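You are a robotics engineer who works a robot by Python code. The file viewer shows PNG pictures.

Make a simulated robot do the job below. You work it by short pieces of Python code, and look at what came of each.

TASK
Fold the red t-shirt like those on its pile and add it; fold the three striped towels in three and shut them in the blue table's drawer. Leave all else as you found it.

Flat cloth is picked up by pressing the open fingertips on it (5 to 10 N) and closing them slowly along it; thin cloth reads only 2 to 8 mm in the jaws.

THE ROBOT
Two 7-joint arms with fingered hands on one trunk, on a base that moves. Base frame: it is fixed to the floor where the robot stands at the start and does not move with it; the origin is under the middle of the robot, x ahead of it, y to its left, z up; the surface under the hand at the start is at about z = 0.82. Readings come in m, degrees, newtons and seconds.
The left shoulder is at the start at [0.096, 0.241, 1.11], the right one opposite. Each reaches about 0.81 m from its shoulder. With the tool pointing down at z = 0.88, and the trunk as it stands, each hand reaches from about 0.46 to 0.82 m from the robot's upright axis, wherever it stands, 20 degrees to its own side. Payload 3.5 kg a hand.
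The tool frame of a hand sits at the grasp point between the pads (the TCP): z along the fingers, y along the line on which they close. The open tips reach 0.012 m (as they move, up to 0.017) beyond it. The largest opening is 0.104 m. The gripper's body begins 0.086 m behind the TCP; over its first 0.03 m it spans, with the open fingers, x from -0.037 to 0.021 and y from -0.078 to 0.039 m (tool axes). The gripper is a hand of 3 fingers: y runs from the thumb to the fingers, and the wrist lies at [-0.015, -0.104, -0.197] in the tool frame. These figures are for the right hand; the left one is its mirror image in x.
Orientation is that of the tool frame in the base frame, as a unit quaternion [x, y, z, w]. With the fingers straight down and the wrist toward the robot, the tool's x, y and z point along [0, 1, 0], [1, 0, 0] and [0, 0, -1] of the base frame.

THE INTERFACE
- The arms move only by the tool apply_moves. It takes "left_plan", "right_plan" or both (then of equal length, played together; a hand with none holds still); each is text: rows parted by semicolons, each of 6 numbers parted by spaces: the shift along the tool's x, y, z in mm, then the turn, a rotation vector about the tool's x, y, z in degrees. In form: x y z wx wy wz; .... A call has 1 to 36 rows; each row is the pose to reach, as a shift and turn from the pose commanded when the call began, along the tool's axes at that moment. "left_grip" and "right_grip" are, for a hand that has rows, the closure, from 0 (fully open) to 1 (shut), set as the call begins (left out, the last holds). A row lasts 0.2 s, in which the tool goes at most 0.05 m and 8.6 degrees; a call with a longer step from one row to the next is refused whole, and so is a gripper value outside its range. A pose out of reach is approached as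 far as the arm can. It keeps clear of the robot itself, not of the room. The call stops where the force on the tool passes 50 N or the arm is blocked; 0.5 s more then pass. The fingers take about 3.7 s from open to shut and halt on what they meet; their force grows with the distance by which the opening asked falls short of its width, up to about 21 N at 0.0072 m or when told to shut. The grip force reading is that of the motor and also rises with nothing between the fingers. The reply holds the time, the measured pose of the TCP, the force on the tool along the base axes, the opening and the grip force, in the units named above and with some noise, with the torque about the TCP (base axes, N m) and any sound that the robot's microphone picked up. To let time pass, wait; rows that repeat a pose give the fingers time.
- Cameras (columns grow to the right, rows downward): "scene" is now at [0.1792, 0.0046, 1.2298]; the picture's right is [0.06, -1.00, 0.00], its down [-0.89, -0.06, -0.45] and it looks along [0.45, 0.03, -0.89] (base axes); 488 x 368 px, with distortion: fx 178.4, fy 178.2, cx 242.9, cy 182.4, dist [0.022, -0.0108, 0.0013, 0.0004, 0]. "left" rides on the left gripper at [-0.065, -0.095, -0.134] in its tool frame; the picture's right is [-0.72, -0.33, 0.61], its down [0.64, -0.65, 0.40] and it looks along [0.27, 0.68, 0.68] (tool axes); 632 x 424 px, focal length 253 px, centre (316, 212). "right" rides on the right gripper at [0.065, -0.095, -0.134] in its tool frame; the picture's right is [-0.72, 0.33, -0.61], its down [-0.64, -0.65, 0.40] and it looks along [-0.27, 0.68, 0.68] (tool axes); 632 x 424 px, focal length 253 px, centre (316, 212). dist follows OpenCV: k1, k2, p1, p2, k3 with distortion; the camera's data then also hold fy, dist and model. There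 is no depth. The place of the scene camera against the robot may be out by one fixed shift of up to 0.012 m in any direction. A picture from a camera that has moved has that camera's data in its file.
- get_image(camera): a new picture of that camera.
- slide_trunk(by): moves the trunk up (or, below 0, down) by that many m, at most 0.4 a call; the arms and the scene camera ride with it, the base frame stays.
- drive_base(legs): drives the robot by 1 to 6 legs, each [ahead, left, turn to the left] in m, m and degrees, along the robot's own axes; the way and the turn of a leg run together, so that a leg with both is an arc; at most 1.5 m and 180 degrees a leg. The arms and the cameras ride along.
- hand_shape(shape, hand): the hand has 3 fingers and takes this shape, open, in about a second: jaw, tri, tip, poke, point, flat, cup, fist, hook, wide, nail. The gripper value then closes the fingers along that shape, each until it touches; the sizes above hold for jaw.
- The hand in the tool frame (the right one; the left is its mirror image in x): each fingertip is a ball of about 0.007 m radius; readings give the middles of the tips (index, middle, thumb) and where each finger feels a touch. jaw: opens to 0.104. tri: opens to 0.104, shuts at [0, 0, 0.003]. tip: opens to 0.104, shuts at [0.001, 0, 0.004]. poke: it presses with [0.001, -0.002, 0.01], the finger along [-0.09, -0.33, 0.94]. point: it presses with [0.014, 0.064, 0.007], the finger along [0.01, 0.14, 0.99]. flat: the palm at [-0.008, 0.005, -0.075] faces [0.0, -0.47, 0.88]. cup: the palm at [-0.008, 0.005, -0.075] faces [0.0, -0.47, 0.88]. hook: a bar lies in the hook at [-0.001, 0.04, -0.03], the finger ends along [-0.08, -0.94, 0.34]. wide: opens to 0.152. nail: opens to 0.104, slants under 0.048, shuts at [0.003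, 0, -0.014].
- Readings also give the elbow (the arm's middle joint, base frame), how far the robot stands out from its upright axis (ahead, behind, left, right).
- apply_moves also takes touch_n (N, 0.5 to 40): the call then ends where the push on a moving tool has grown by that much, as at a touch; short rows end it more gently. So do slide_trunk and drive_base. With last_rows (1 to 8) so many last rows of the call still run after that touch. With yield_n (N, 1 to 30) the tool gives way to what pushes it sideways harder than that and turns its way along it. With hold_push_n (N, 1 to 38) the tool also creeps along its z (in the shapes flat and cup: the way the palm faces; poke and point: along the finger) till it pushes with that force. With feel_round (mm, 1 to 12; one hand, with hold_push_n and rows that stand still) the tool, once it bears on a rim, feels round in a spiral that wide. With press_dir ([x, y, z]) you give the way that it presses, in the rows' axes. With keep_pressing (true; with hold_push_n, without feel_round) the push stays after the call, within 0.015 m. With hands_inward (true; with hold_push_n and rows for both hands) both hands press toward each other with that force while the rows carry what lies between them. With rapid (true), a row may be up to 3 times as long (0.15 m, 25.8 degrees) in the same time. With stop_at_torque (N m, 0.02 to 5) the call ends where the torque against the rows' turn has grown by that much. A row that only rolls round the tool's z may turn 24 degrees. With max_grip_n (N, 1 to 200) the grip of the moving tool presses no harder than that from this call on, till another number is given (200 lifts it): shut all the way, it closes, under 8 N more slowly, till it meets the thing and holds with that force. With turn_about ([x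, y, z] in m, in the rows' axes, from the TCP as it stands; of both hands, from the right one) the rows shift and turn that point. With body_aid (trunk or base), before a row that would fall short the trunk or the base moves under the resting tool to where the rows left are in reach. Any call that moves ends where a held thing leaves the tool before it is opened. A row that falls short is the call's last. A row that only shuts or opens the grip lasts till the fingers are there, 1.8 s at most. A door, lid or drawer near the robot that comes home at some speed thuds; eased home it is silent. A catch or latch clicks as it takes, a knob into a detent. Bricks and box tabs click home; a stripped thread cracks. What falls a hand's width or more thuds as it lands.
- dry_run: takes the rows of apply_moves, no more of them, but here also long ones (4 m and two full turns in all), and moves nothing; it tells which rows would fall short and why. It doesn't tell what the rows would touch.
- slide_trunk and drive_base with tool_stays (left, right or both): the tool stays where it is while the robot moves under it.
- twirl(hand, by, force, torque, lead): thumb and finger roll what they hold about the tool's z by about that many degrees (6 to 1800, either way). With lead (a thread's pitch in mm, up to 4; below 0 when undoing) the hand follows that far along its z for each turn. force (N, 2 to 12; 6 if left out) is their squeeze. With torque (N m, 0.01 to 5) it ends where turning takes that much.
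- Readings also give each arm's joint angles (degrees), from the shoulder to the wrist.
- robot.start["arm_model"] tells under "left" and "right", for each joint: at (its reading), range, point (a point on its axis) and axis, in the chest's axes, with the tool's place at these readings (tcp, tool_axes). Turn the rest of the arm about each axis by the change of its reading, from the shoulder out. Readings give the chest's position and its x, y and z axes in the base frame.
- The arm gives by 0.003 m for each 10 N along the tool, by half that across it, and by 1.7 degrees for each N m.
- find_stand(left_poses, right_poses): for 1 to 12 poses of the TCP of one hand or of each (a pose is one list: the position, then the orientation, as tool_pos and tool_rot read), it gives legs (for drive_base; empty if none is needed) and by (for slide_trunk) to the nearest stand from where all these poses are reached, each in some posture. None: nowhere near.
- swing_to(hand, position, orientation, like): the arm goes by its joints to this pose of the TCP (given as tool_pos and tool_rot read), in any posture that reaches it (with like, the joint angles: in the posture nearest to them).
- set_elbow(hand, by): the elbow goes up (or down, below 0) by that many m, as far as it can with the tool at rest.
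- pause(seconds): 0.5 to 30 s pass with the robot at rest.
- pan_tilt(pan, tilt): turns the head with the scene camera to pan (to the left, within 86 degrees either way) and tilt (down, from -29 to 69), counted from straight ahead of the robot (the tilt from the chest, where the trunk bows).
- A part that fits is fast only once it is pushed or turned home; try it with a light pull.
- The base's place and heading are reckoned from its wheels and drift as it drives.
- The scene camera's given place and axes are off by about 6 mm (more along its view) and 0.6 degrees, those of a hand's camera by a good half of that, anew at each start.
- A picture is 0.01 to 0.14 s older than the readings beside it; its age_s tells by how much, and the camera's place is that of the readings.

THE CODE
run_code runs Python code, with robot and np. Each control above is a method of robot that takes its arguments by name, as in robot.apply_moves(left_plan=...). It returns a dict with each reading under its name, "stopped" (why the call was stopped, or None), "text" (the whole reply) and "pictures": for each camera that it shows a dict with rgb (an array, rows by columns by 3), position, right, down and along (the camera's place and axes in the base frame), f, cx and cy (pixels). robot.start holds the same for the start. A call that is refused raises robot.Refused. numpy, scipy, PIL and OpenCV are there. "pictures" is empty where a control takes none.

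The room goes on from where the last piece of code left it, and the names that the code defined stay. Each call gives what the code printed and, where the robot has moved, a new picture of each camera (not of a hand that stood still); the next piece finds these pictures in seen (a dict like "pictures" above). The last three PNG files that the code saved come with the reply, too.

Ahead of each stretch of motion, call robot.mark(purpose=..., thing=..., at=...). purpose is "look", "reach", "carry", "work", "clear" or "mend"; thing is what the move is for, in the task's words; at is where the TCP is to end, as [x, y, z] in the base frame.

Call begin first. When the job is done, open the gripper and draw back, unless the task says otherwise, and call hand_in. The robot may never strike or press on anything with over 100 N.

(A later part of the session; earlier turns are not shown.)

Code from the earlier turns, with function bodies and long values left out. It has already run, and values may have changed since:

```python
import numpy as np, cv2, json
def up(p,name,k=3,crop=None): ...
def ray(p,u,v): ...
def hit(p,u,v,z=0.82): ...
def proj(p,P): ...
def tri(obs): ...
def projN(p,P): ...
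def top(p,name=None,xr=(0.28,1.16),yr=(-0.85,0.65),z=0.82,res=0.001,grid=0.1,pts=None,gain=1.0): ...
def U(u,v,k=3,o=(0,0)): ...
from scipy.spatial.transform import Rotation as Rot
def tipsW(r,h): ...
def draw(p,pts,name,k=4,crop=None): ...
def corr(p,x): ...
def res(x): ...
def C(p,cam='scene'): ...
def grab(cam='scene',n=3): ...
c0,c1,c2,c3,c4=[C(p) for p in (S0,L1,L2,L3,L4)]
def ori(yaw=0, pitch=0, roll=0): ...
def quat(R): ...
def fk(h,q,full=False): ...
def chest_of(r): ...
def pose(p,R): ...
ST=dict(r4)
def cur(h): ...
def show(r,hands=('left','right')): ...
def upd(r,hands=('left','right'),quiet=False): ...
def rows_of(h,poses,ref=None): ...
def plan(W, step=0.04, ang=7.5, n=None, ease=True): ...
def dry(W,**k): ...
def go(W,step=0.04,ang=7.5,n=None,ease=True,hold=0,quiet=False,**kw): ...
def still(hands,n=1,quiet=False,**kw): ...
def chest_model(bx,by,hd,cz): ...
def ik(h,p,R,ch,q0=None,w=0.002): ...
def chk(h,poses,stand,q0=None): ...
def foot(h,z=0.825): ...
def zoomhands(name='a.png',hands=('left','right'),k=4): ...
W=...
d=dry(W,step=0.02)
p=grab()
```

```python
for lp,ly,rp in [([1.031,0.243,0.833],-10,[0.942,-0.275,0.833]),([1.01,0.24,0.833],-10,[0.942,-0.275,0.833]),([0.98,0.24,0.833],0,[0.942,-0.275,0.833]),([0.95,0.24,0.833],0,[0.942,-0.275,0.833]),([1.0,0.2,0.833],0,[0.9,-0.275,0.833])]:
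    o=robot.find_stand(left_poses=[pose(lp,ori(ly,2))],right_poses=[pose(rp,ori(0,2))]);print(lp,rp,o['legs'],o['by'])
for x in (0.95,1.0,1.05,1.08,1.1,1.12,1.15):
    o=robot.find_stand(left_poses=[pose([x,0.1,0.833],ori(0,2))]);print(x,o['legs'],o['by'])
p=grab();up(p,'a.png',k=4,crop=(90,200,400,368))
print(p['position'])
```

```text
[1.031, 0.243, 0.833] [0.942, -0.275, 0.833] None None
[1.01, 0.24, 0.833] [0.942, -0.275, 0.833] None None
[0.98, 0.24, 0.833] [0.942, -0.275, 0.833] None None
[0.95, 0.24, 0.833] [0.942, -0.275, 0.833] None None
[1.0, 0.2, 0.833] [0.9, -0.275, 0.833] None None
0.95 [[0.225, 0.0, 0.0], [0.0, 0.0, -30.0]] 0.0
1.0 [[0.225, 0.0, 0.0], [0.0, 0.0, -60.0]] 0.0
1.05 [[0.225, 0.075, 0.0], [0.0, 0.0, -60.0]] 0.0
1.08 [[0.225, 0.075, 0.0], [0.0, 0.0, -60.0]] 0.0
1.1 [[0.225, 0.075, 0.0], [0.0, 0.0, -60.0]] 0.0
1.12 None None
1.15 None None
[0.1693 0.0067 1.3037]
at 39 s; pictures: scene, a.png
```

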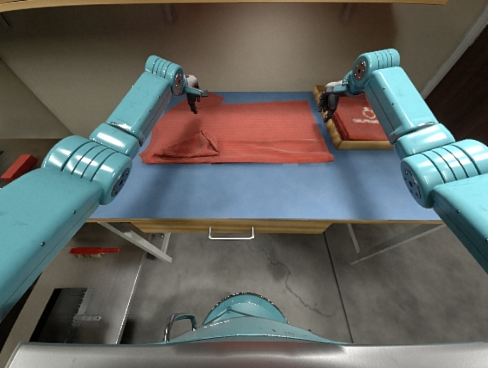

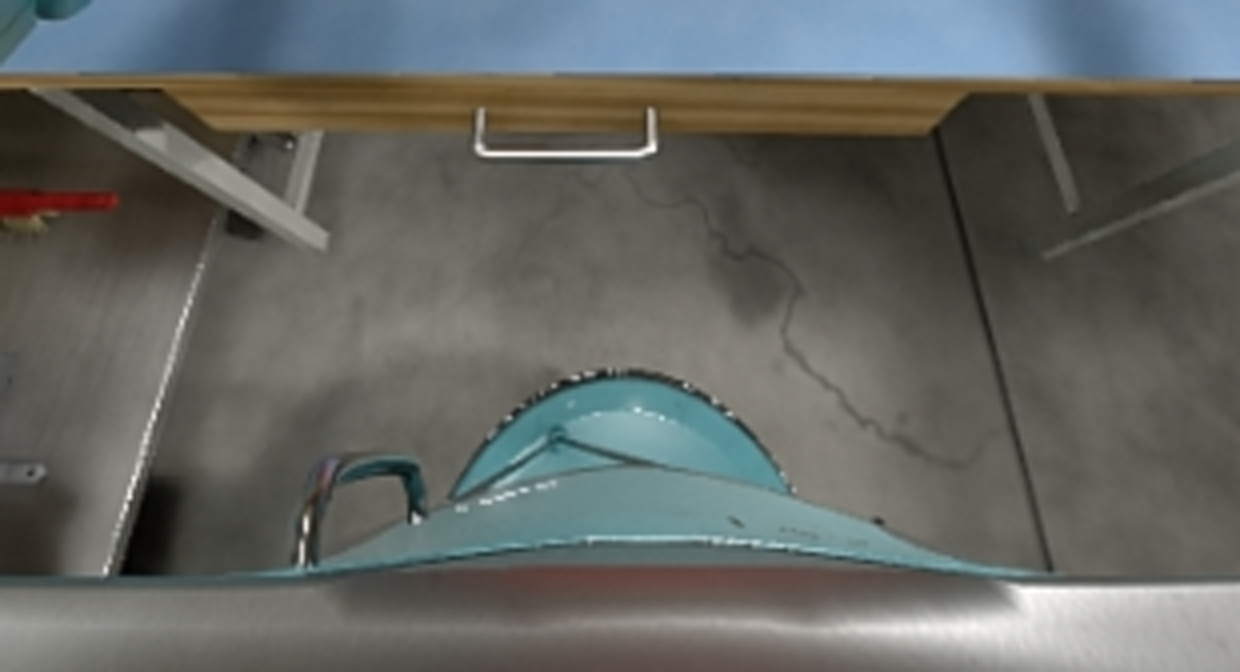

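```python
def hitx(p,u,v,x):
    o,d=ray(p,u,v); return o+d*(x-o[0])/d[0]
for x in (0.79,0.81,0.83):
    print(x,hitx(c2,*U(700,424),x),hitx(c2,*U(700,457),x),hitx(c4,*U(400,385),x),hitx(c4,*U(400,408),x),'upper',hitx(c2,*U(700,92),x),hitx(c2,*U(700,113),x),hitx(c4,*U(700,33),x),hitx(c4,*U(700,53),x))
WR={'right':np.array([-0.015,-0.104,-0.197]),'left':np.array([0.015,-0.104,-0.197])}
def wrist(h,p,R): return np.array(p)+R@WR[h]
def shoulder(h,st):
    c,Rc=chest_model(*st);return c+Rc@[0.02,0.2405*(1 if h=='left' else -1),0]
print(chest_model(0,0,0,1.1797)[0])
print(ori(70,0,-45)[:,2],ori(-32,0,45)[:,2])
for st in [(0.225,0.0,-8,1.18),(0.225,0.0,-8,1.16),(0.225,0.0,-6,1.16)]:
    for h,p,R in [('left',[1.031,0.243,0.83],ori(-40,0,45)),('left',[1.031,0.243,0.83],ori(-50,0,45)),('right',[0.955,-0.262,0.83],ori(60,0,-45))]:
        w=wrist(h,p,R);print(st,h,w,np.linalg.norm(w-shoulder(h,st)))
        chk(h,[(p,R)],st)
```

```text
0.79 [0.79   0.0362 1.2293] [0.79   0.0371 1.1951] [0.79   0.2067 1.2244] [0.79   0.2184 1.1957] upper [0.79   0.0293 1.5057] [0.79   0.0296 1.4911] [ 0.79   -0.1705  1.5211] [ 0.79   -0.1699  1.5075]
0.81 [0.81   0.0373 1.2268] [0.81   0.0382 1.1915] [0.81   0.2134 1.215 ] [0.81   0.2255 1.1855] upper [0.81   0.0301 1.5131] [0.81   0.0305 1.498 ] [ 0.81   -0.1751  1.5206] [ 0.81   -0.1745  1.5066]
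0.83 [0.83   0.0384 1.2244] [0.83   0.0393 1.1878] [0.83   0.2201 1.2057] [0.83   0.2326 1.1753] upper [0.83   0.0309 1.5205] [0.83   0.0313 1.5048] [ 0.83   -0.1796  1.5201] [ 0.83   -0.179   1.5058]
[0.061  0.     1.1797]
[ 0.6645 -0.2418 -0.7071] [ 0.3747  0.5997 -0.7071]
(0.225, 0.0, -8, 1.18) left [0.8686 0.2113 0.9799] 0.5658329290949912
left [1.031 0.243 0.83 ] err 0.0 [ 67  21 -50  39  17 -33 -17] elb [0.6  0.28 1.04] wr [0.87 0.21 0.98]
(0.225, 0.0, -8, 1.18) left [0.8656 0.2399 0.9799] 0.5629133922722371
left [1.031 0.243 0.83 ] err 0.0 [ 67  25 -53  42  36 -28 -36] elb [0.6  0.3  1.04] wr [0.87 0.24 0.98]
(0.225, 0.0, -8, 1.18) right [ 0.7915 -0.2877  0.9799] 0.5574602499031032
right [ 0.955 -0.262  0.83 ] err 0.0 [ 65  14 -50  46  51 -30 -65] elb [ 0.52 -0.33  1.02] wr [ 0.79 -0.29  0.98]
(0.225, 0.0, -8, 1.16) left [0.8686 0.2113 0.9799] 0.5546754605740802
left [1.031 0.243 0.83 ] err 0.0 [ 67  24 -50  47  18 -38 -16] elb [0.6  0.29 1.02] wr [0.87 0.21 0.98]
(0.225, 0.0, -8, 1.16) left [0.8656 0.2399 0.9799] 0.5517566295600902
left [1.031 0.243 0.83 ] err 0.0 [ 67  28 -52  49  34 -32 -33] elb [0.6  0.31 1.02] wr [0.87 0.24 0.98]
(0.225, 0.0, -8, 1.16) right [ 0.7915 -0.2877  0.9799] 0.5461909019172557
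right [ 0.955 -0.262  0.83 ] err 0.0 [ 66  17 -52  53  48 -33 -58] elb [ 0.52 -0.35  1.01] wr [ 0.79 -0.29  0.98]
(0.225, 0.0, -6, 1.16) left [0.8686 0.2113 0.9799] 0.5623536439918929
left [1.031 0.243 0.83 ] err 0.0 [ 69  20 -50  42  18 -36 -18] elb [0.6  0.28 1.02] wr [0.87 0.21 0.98]
(0.225, 0.0, -6, 1.16) left [0.8656 0.2399 0.9799] 0.5592274881313717
left [1.031 0.243 0.83 ] err 0.0 [ 69  24 -52  44  35 -31 -36] elb [0.6  0.3  1.02] wr [0.87 0.24 0.98]
(0.225, 0.0, -6, 1.16) right [ 0.7915 -0.2877  0.9799] 0.5381305475819312
right [ 0.955 -0.262  0.83 ] err 0.0 [ 65  21 -53  57  47 -33 -54] elb [ 0.52 -0.36  1.  ] wr [ 0.79 -0.29  0.98]
at 39 s; pictures: none, as the robot has not moved
```

```python
def chest_model(bx,by,hd,cz):
    a=np.radians(np.interp(cz,[0.9,1.1144,1.1797,1.395,1.44],[24,12.26,8.6,1.48,0]))
    Rz=Rot.from_euler('z',hd,degrees=True).as_matrix()
    return np.array([bx,by,0])+Rz@[0.36*np.sin(a),0,cz],Rz@Rot.from_euler('y',a).as_matrix()
def Rz(a): return Rot.from_euler('z',a,degrees=True).as_matrix()
def base(): return np.array(ST['robot x, y, heading'])
def carried(p,R,b_from,b_to):
    # pose that a hand at (p,R) has after the base went from b_from to b_to
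    M=Rz(b_to[2]-b_from[2]);return M@(np.array(p)-[b_from[0],b_from[1],0])+[b_to[0],b_to[1],0],M@R
def leg(b_to):
    b=base();dth=b_to[2]-b[2];d=Rz(-b[2]-dth/2)@[b_to[0]-b[0],b_to[1]-b[1],0]
    k=1 if abs(dth)<1e-3 else np.radians(dth/2)/np.sin(np.radians(dth/2))
    return [float(d[0]*k),float(d[1]*k),float(dth)]
def drive(b_to,**kw): return upd(robot.drive_base(legs=[leg(b_to)],**kw))
robot.mark(purpose='reach',thing='red t-shirt, far sleeve and far hem corner',at=[1.031,0.243,0.835])
upd(robot.hand_shape(shape='tip',hand='left'),quiet=True);upd(robot.hand_shape(shape='tip',hand='right'),quiet=True)
B1=[0.22,0.0,-8]
GL=(np.array([1.025,0.243,0.885]),ori(-38,0,45));GR=(np.array([0.95,-0.255,0.885]),ori(60,0,-45))
W={'left':[carried(*GL,B1,base())],'right':[carried(*GR,B1,base())]}
print(W['left'][0][0],W['right'][0][0])
d=dry(W)
if 'every row is in reach' in d['text']:
    r=go(W,left_grip=0.6,right_grip=0.6);print(r['left_fingertips'],r['right_fingertips'])
```

```text
[0.7633 0.3529 0.885 ] [ 0.7574 -0.1506  0.885 ]
12 rows; every row is in reach
left fingertips at the last pose, as now bent (base frame): [[0.814, 0.325, 0.883], [0.747, 0.332, 0.924], [0.713, 0.384, 0.883]]
right fingertips at the last pose, as now bent (base frame): [[0.779, -0.097, 0.883], [0.731, -0.145, 0.924], [0.735, -0.207, 0.884]]
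t=44.6 stopped: None base [-0.0007, 0.0016, -0.1] chest [0.0537, -0.0, 1.1799]
  left [0.7635, 0.3528, 0.884] z [ 0.36  0.61 -0.71] y [ 0.86 -0.51  0.  ] F [-0.3, -0.6, -1.6] w 0.0418 gf 0.0 q [68.1, 22.0, -45.2, 46.3, 16.8, -42.5, -19.6] elb [0.331, 0.334, 1.049]
  right [0.7566, -0.1504, 0.886] z [ 0.65 -0.26 -0.71] y [0.37 0.93 0.  ] F [-1.3, 1.8, 0.7] w 0.0421 gf 0.0 q [67.2, 15.3, -49.1, 53.0, 47.3, -37.9, -58.4] elb [0.337, -0.299, 1.039]
   ["left joints allow a turn about the tool's z of: [20.0, -60.0]", "right joints allow a turn about the tool's z of: [70.0, -30.0]"]
[[0.0001, 0.0277, 0.0041], [0.0095, -0.0048, -0.0464], [0.0006, -0.0299, 0.003]] [[0.0, 0.0268, 0.0043], [-0.0088, -0.0035, -0.0475], [-0.0002, -0.029, 0.0029]]
at 45 s; pictures: scene, right, left
```

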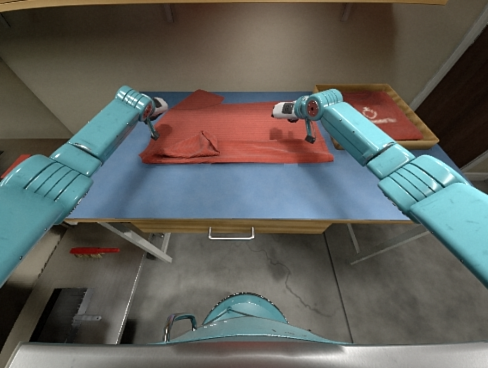

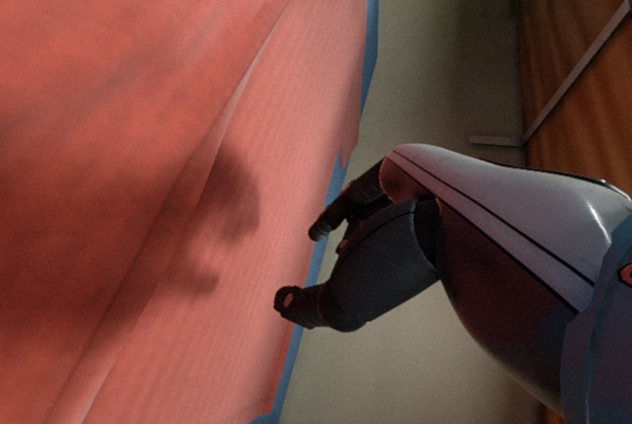

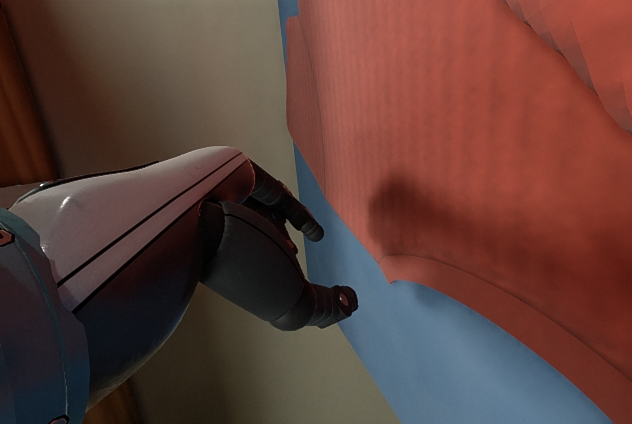

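```python
r=drive(B1,touch_n=8)
p=grab();top(p,'b.png',z=0.826,yr=(-0.5,0.55),pts=np.vstack([foot('left')[[0,2]],foot('right')[[0,2]]]));up(p,'a.png',k=4,crop=(60,40,430,260))
```

```text
t=49.6 stopped: None base [0.2211, 0.0004, -7.8] chest [0.2724, -0.0083, 1.1799]
  left [1.0242, 0.2426, 0.8843] z [ 0.44  0.55 -0.71] y [ 0.78 -0.62  0.  ] F [-0.6, -0.3, -1.2] w 0.0418 gf 0.1 q [68.2, 21.9, -45.2, 46.2, 16.8, -42.6, -19.6] elb [0.594, 0.284, 1.049]
  right [0.9478, -0.2547, 0.8862] z [ 0.61 -0.35 -0.71] y [0.5  0.87 0.  ] F [-1.1, 2.3, 0.9] w 0.0421 gf 0.1 q [67.2, 15.3, -49.1, 52.9, 47.4, -37.8, -58.5] elb [0.511, -0.344, 1.039]
at 50 s; pictures: scene, right, left, b.png, a.png
```

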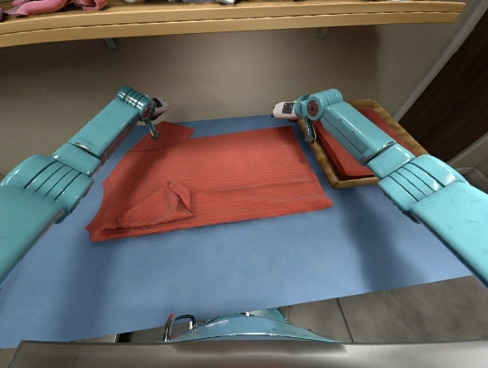

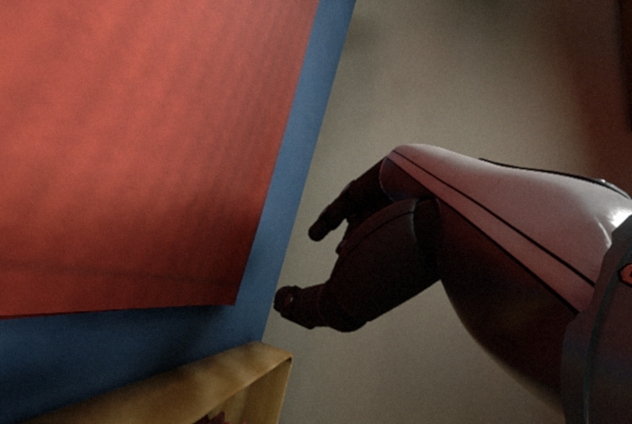

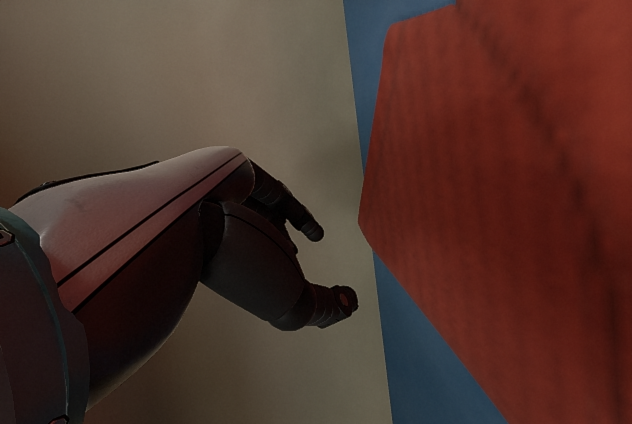

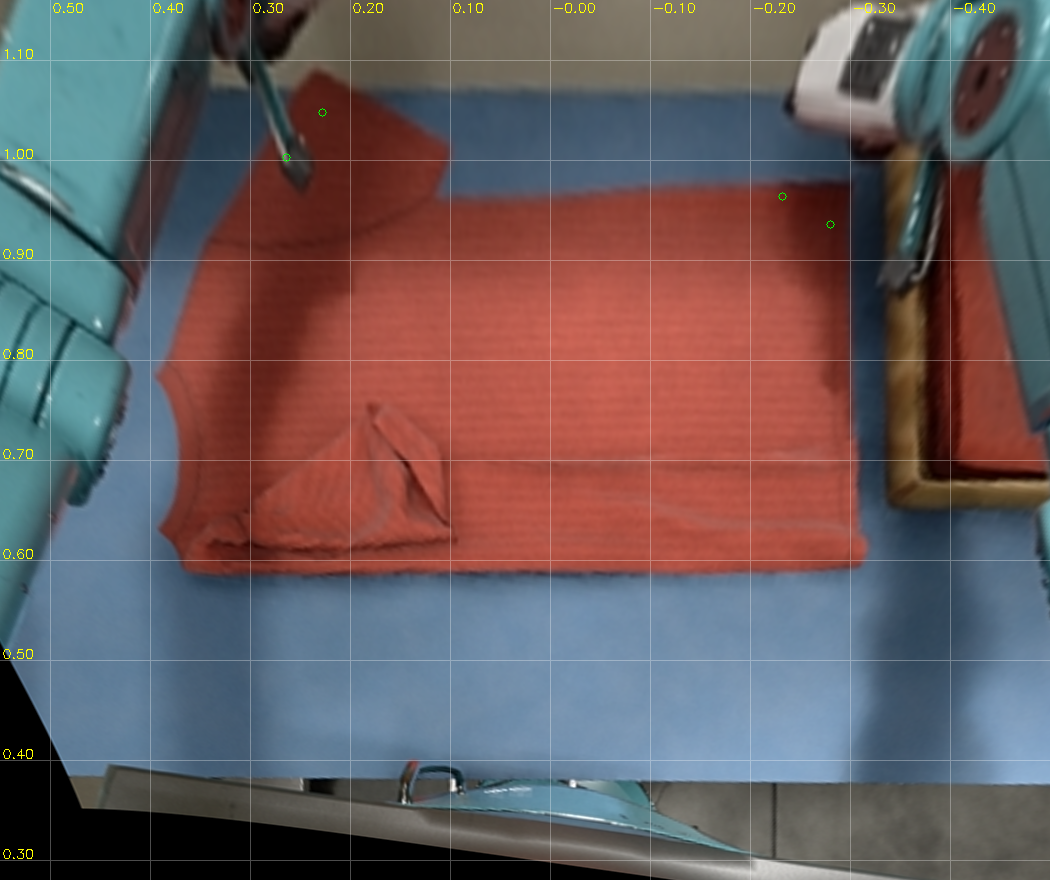

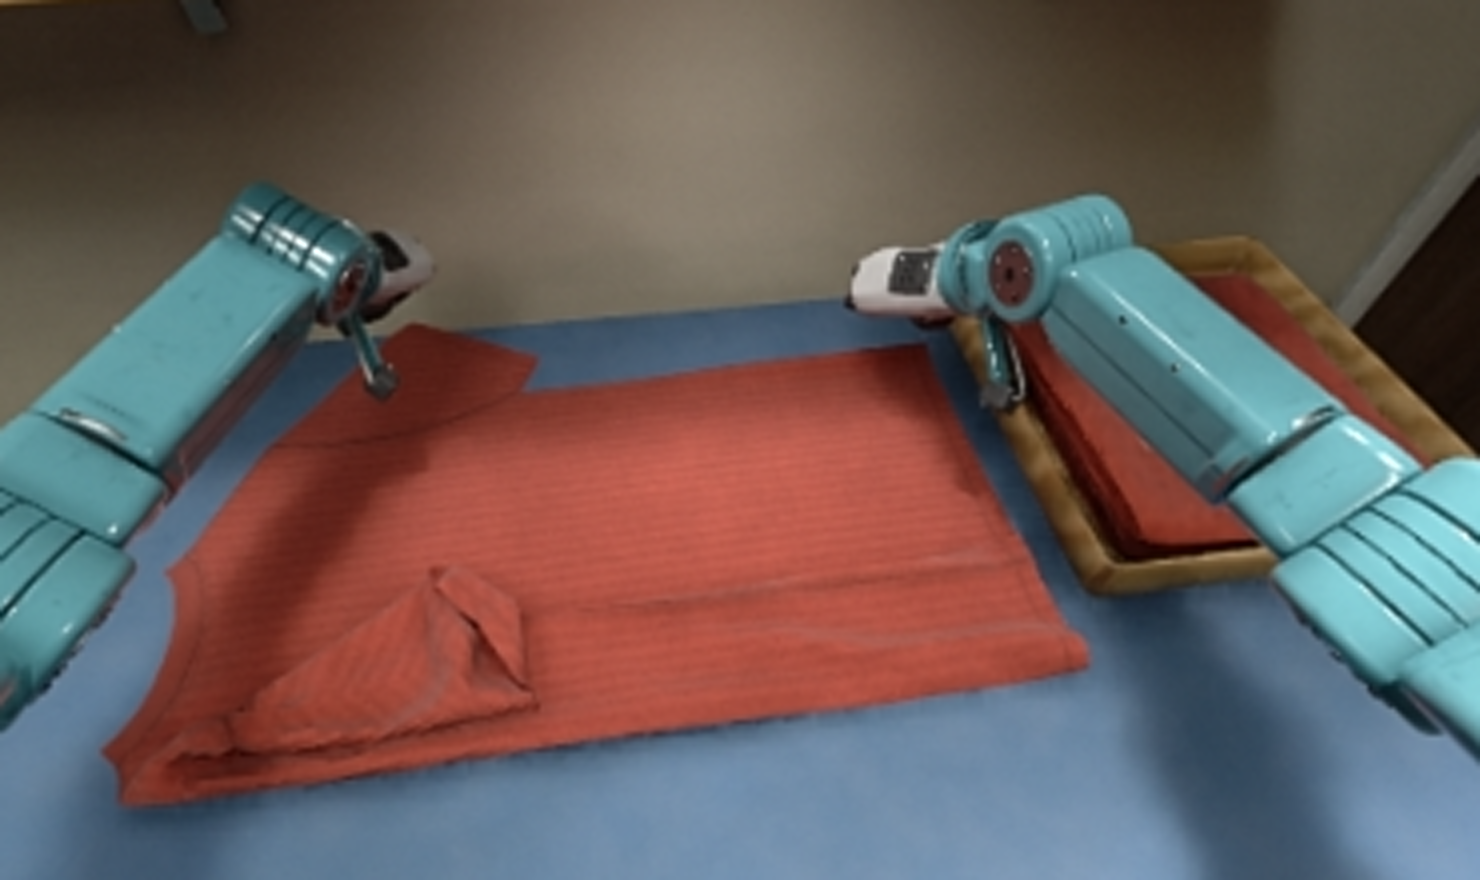

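```python
W={'left':[([1.032,0.246,0.836],ori(-38,1,45))],'right':[([0.954,-0.257,0.836],ori(60,1,-45))]}
d=dry(W,step=0.018)
if 'every row is in reach' in d['text']:
    r=go(W,step=0.018,quiet=True)
    r=still(['left','right'],n=6,hold_push_n=5)
    print(r['left_fingertips'],r['right_fingertips'])
    zoomhands(k=3)
```

```text
4 rows; every row is in reach
left fingertips at the last pose, as now bent (base frame): [[1.056, 0.231, 0.834], [1.012, 0.228, 0.876], [1.011, 0.265, 0.833]]
right fingertips at the last pose, as now bent (base frame): [[0.97, -0.235, 0.834], [0.928, -0.248, 0.875], [0.941, -0.283, 0.833]]
t=52.2 stopped: None base [0.2211, 0.0003, -7.9] chest [0.272, -0.0089, 1.18]
  left [1.0363, 0.2504, 0.83] z [ 0.45  0.55 -0.71] y [ 0.79 -0.62  0.02] F [-2.3, -1.1, 1.7] w 0.0421 gf 0.1 q [73.7, 11.2, -45.1, 14.1, 20.0, -21.3, -26.9] elb [0.609, 0.226, 1.069]
  right [0.9556, -0.2582, 0.834] z [ 0.62 -0.34 -0.71] y [0.5  0.87 0.02] F [-1.6, 2.2, 1.2] w 0.0421 gf 0.0 q [66.7, 9.9, -48.8, 37.5, 56.6, -27.8, -72.6] elb [0.518, -0.316, 1.034]
   ['left_mean force: [-1.08, -0.34, -0.05]', 'right_mean force: [-1.06, 2.15, 1.18]', "left joints allow a turn about the tool's z of: [0.0, 0.0]", "right joints allow a turn about the tool's z of: [50.0, -10.0]"]
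[[0.0001, 0.0277, 0.0041], [0.0095, -0.0048, -0.0464], [0.0006, -0.0291, 0.0034]] [[0.0, 0.0268, 0.0043], [-0.0088, -0.0035, -0.0475], [-0.0002, -0.029, 0.0029]]
at 52 s; pictures: scene, right, left, a.png
```

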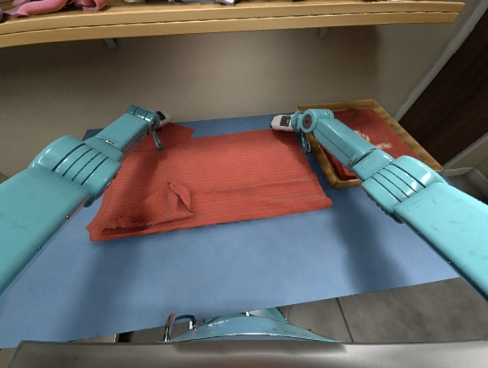

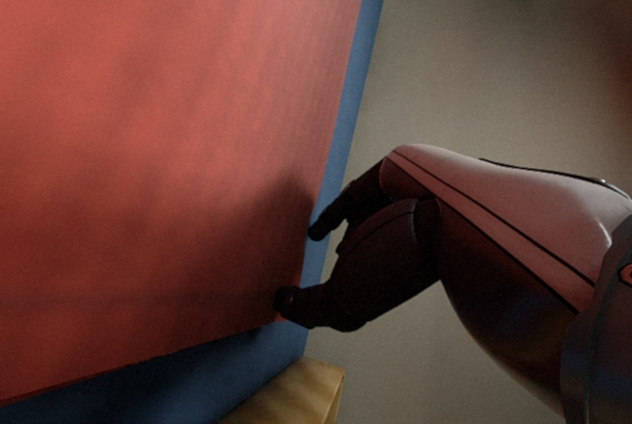

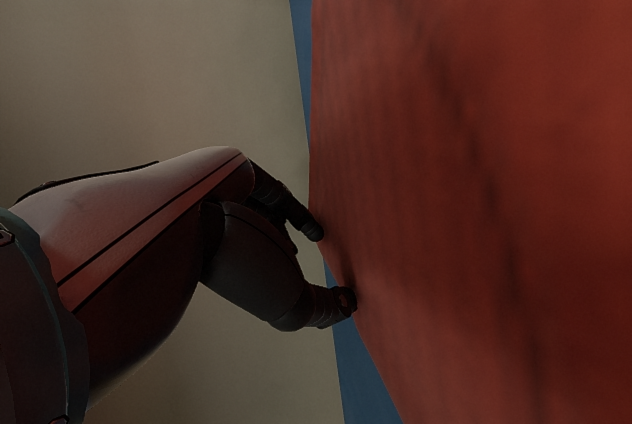

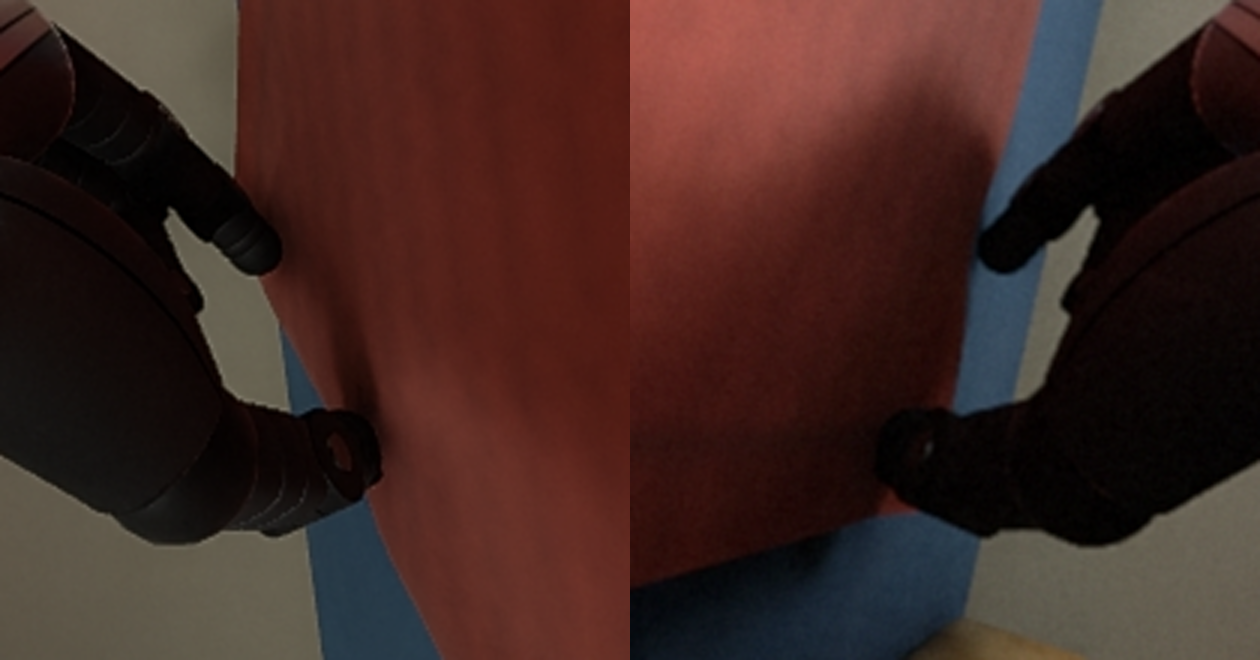

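```python
pl_,_=cur('left');pr_,_=cur('right')
r=go({'left':[(pl_+[-0.001,0,-0.0025],None)],'right':[(pr_+[-0.005,0,-0.006],None)]},n=2,hold=2)
print(r['left_fingertips'],r['right_fingertips'])
zoomhands(k=3)
```

```text
t=53.5 stopped: None base [0.2212, 0.0004, -7.8] chest [0.2715, -0.0086, 1.18]
  left [1.0358, 0.2507, 0.8298] z [ 0.45  0.55 -0.71] y [ 0.79 -0.61  0.02] F [-0.8, -1.5, 4.8] w 0.041 gf 0.0 q [73.6, 11.2, -45.4, 14.2, 18.6, -21.3, -25.0] elb [0.6081, 0.226, 1.068]
  right [0.9514, -0.2583, 0.8306] z [ 0.62 -0.35 -0.7 ] y [0.5  0.87 0.02] F [0.6, 3.2, 5.8] w 0.0397 gf 0.2 q [65.5, 10.8, -49.0, 39.7, 55.0, -27.6, -70.8] elb [0.513, -0.321, 1.029]
   ['left_mean force: [-1.8, -1.64, 5.13]', 'left_touch: [-, -, [-0.0017, -0.0321, 0.0118]]', 'right_mean force: [0.69, 2.89, 5.28]', "left joints allow a turn about the tool's z of: [0.0, 0.0]", "right joints allow a turn about the tool's z of: [50.0, -20.0]"]
[[0.0001, 0.0277, 0.0041], [0.0095, -0.0048, -0.0464], [0.0009, -0.028, 0.0031]] [[-0.0007, 0.0286, 0.0042], [-0.0088, -0.0035, -0.0475], [-0.002, -0.0276, 0.0027]]
at 54 s; pictures: scene, right, a.png
```

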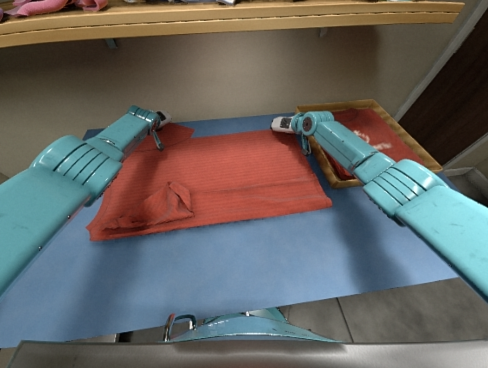

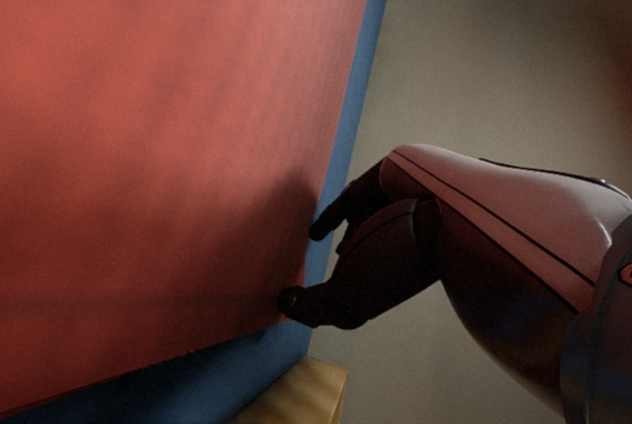

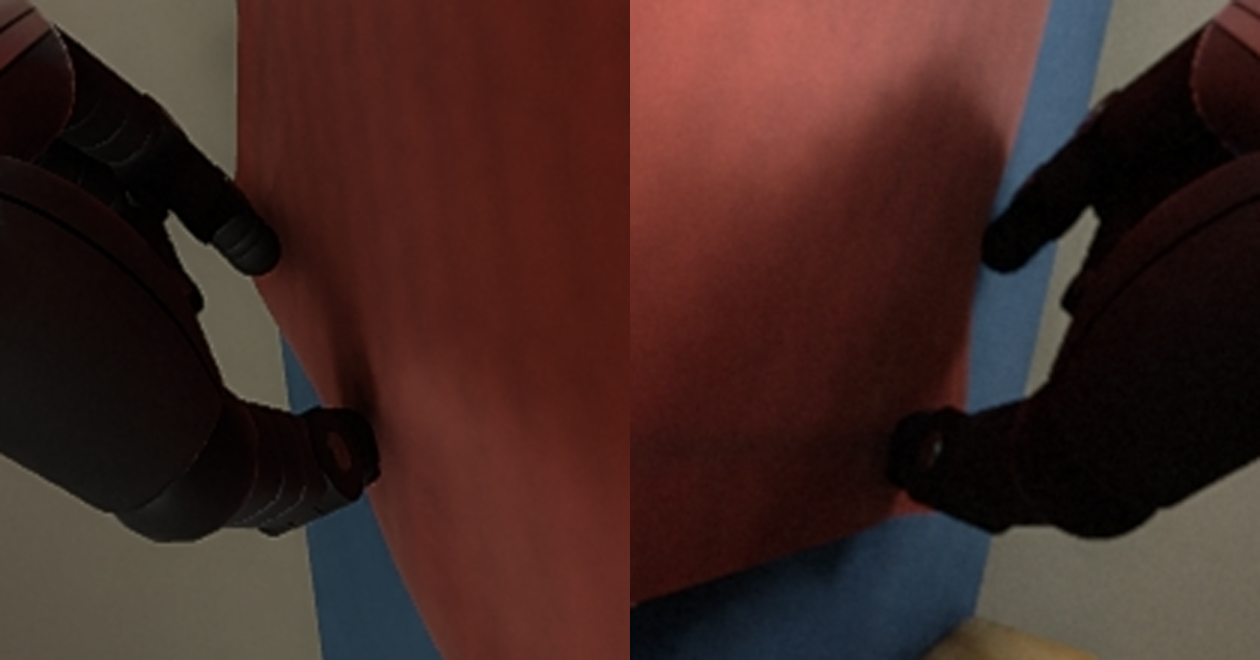

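```python
print(ST['left_moment'],ST['right_moment'])
pl_,Rl=cur('left')
r=go({'left':[(pl_+[-0.003,0,-0.0012],ori(-38,-1.5,45))]},n=1,hold=1)
print(r['left_moment'],r['left_fingertips'])
```

```text
[0.14, -0.1, 0.07] [-0.34, 0.01, -0.27]
t=54.5 stopped: None base [0.2212, 0.0004, -7.9] chest [0.2721, -0.0086, 1.1791]
  left [1.0336, 0.2512, 0.8298] z [ 0.43  0.57 -0.71] y [ 0.79 -0.62 -0.02] F [3.5, -0.5, 5.9] w 0.0429 gf 0.2 q [75.7, 10.4, -53.0, 11.4, 26.6, -22.1, -27.2] elb [0.611, 0.219, 1.075]
   ["left joints allow a turn about the tool's z of: [0.0, 0.0]"]
[0.1, -0.19, 0.07] [[0.0013, 0.0291, 0.0037], [0.0095, -0.0048, -0.0464], [0.0002, -0.028, 0.0035]]
at 54 s; pictures: scene
```

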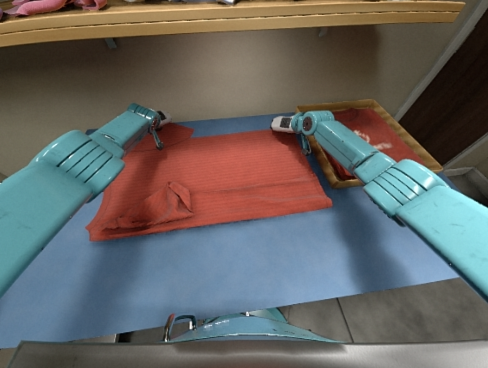

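```python
pl_,Rl=cur('left');pr_,Rr=cur('right')
r=go({'left':[(pl_+[0,0,-0.001],Rl)],'right':[(pr_+[0,0,-0.001],Rr)]},n=7,hold=2,left_grip=1,right_grip=1)
print(r['left_fingertips'],r['right_fingertips'])
zoomhands('a.png',k=3)
robot.mark(purpose='work',thing='red t-shirt: fold the far side in',at=[0.665,0.243,0.85])
r=go({'left':[([1.02,0.247,0.875],ori(-38,2,45))],'right':[([0.945,-0.259,0.862],ori(60,1,-45))]},step=0.015)
print(r['left_fingertips'],r['right_fingertips'])
zoomhands('b.png',k=3)
```

```text
t=60.6 stopped: None base [0.2212, 0.0004, -7.8] chest [0.2707, -0.0085, 1.1802]
  left [1.0329, 0.2511, 0.8304] z [ 0.43  0.56 -0.7 ] y [ 0.79 -0.62 -0.01] F [-1.1, 0.7, 9.4] w 0.0113 gf 21.3 q [76.4, 10.6, -63.0, 10.6, 34.2, -20.7, -24.5] elb [0.611, 0.218, 1.076]
  right [0.9518, -0.2579, 0.8316] z [ 0.63 -0.34 -0.7 ] y [0.5  0.87 0.02] F [-0.3, 3.8, 7.1] w 0.0008 gf 20.9 q [65.5, 10.6, -48.8, 39.3, 55.6, -27.3, -71.4] elb [0.514, -0.3201, 1.029]
   ['left_mean force: [-0.86, 0.89, 9.52]', 'left_touch: [[-0.0042, 0.0222, 0.0117], -, -]', 'right_mean force: [-0.11, 3.46, 7.25]', 'right_touch: [[0.004, 0.0133, 0.0134], -, -]', "left joints allow a turn about the tool's z of: [0.0, 0.0]", "right joints allow a turn about the tool's z of: [50.0, -10.0]"]
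[[-0.0012, 0.0193, 0.003], [0.0086, -0.0026, -0.0584], [-0.0008, 0.0071, 0.0002]] [[0.0011, 0.0119, 0.0042], [-0.0078, -0.0025, -0.0593], [-0.0009, -0.0023, 0.002]]
t=62.3 stopped: None base [0.2212, 0.0003, -7.9] chest [0.2725, -0.0086, 1.1804]
  left [1.0202, 0.2477, 0.8683] z [ 0.44  0.55 -0.71] y [ 0.79 -0.62  0.02] F [-0.4, -0.5, -1.2] w 0.0065 gf 21.9 q [71.9, 26.3, -63.1, 46.4, 23.4, -38.0, -7.7] elb [0.596, 0.301, 1.062]
  right [0.9443, -0.2595, 0.8572] z [ 0.61 -0.34 -0.71] y [0.5  0.87 0.01] F [-0.9, 3.0, 0.4] w 0.0008 gf 21.1 q [65.0, 14.7, -48.7, 49.7, 49.6, -33.9, -62.2] elb [0.507, -0.34, 1.029]
   ["left joints allow a turn about the tool's z of: [20.0, -60.0]", "right joints allow a turn about the tool's z of: [60.0, -30.0]"]
[[0.0, 0.0196, 0.0041], [0.0086, -0.0026, -0.0584], [-0.0011, 0.0073, 0.0008]] [[0.0011, 0.0119, 0.0042], [-0.0078, -0.0025, -0.0593], [0.0004, -0.0018, 0.0026]]
at 62 s; pictures: scene, right, left, a.png, b.png
```

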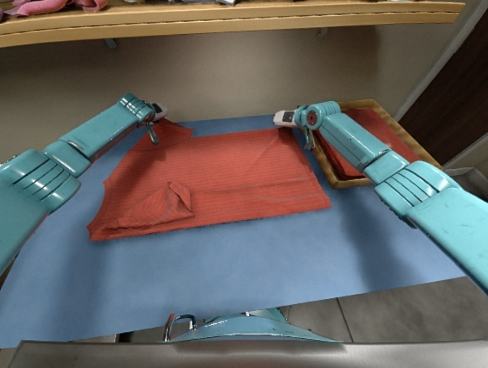

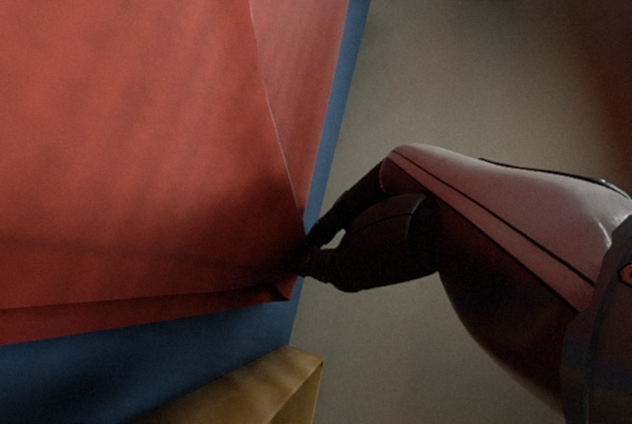

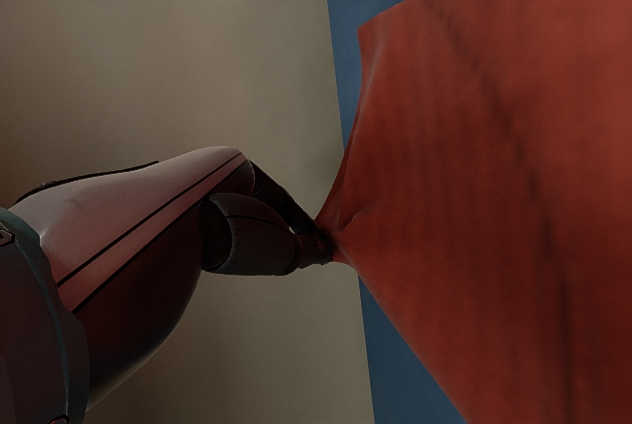

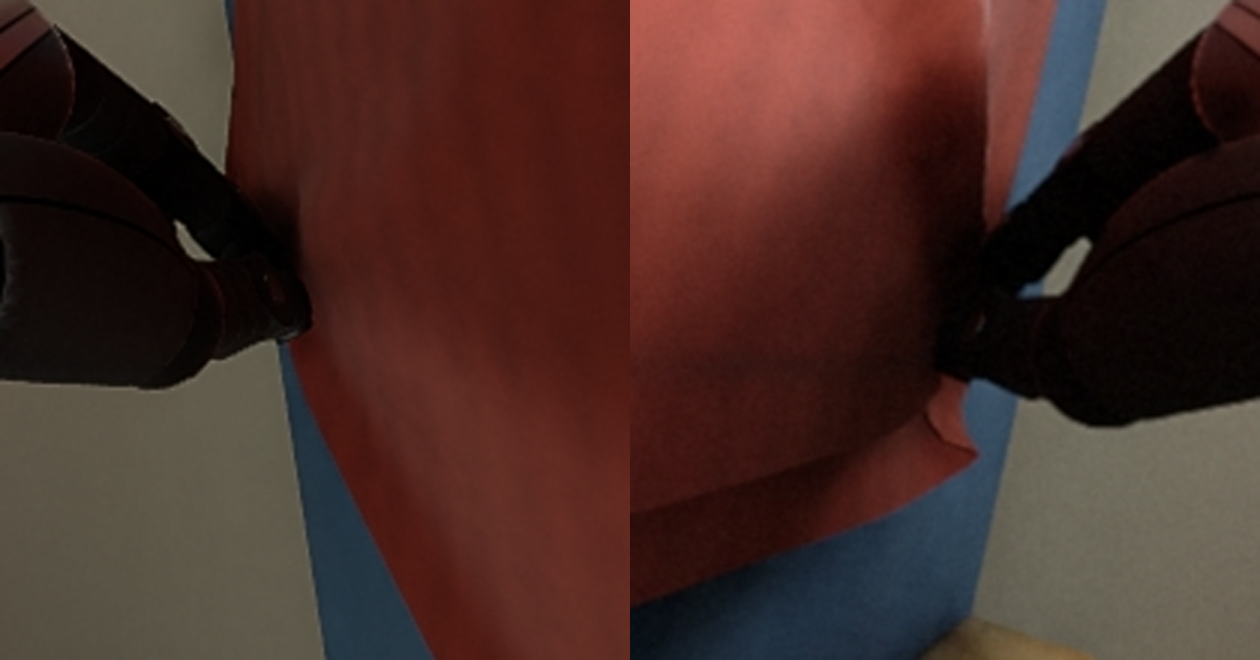

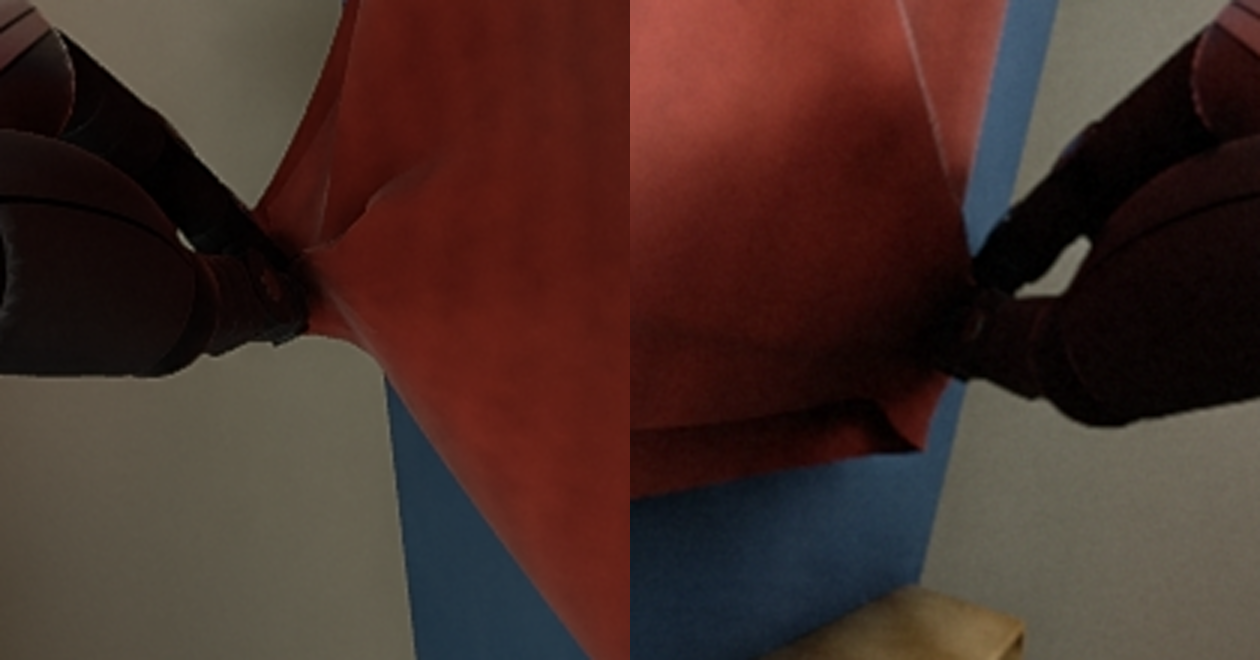

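```python
W={'left':[([0.96,0.247,0.94],ori(-38,1,45)),([0.86,0.247,0.98],ori(-35,0,45)),([0.76,0.245,0.95],ori(-30,0,42)),([0.70,0.243,0.895],ori(-30,0,40))],
   'right':[([0.91,-0.26,0.895],ori(58,0,-45)),([0.855,-0.262,0.91],ori(55,0,-45)),([0.80,-0.264,0.895],ori(50,0,-42)),([0.765,-0.265,0.868],ori(50,0,-40))]}
d=dry(W,step=0.028)
if 'every row is in reach' in d['text']:
    r=go(W,step=0.028)
    p=grab();top(p,'b.png',z=0.828,yr=(-0.5,0.55));up(p,'a.png',k=4,crop=(60,40,430,260))
```

```text
15 rows; every row is in reach
left fingertips at the last pose, as now bent (base frame): [[0.719, 0.235, 0.891], [0.683, 0.218, 0.944], [0.708, 0.24, 0.893]]
right fingertips at the last pose, as now bent (base frame): [[0.774, -0.257, 0.864], [0.74, -0.247, 0.918], [0.765, -0.268, 0.865]]
t=65.8 stopped: None base [0.2212, 0.0004, -7.9] chest [0.2727, -0.0086, 1.1797]
  left [0.7006, 0.2426, 0.8938] z [ 0.32  0.56 -0.77] y [ 0.87 -0.5   0.  ] F [0.1, -0.1, -1.2] w 0.0065 gf 21.2 q [47.8, 62.1, -64.6, 138.6, 7.5, -90.8, 33.3] elb [0.473, 0.463, 1.057]
  right [0.7651, -0.2655, 0.8682] z [ 0.5  -0.41 -0.76] y [0.64 0.77 0.  ] F [-0.1, 2.6, 0.1] w 0.0008 gf 20.8 q [39.7, 35.8, -42.1, 109.9, 21.1, -60.9, -20.8] elb [0.386, -0.429, 0.968]
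   ["left joints allow a turn about the tool's z of: [250.0, -130.0]", "right joints allow a turn about the tool's z of: [80.0, -210.0]"]
at 67 s; pictures: scene, right, left, b.png, a.png
```

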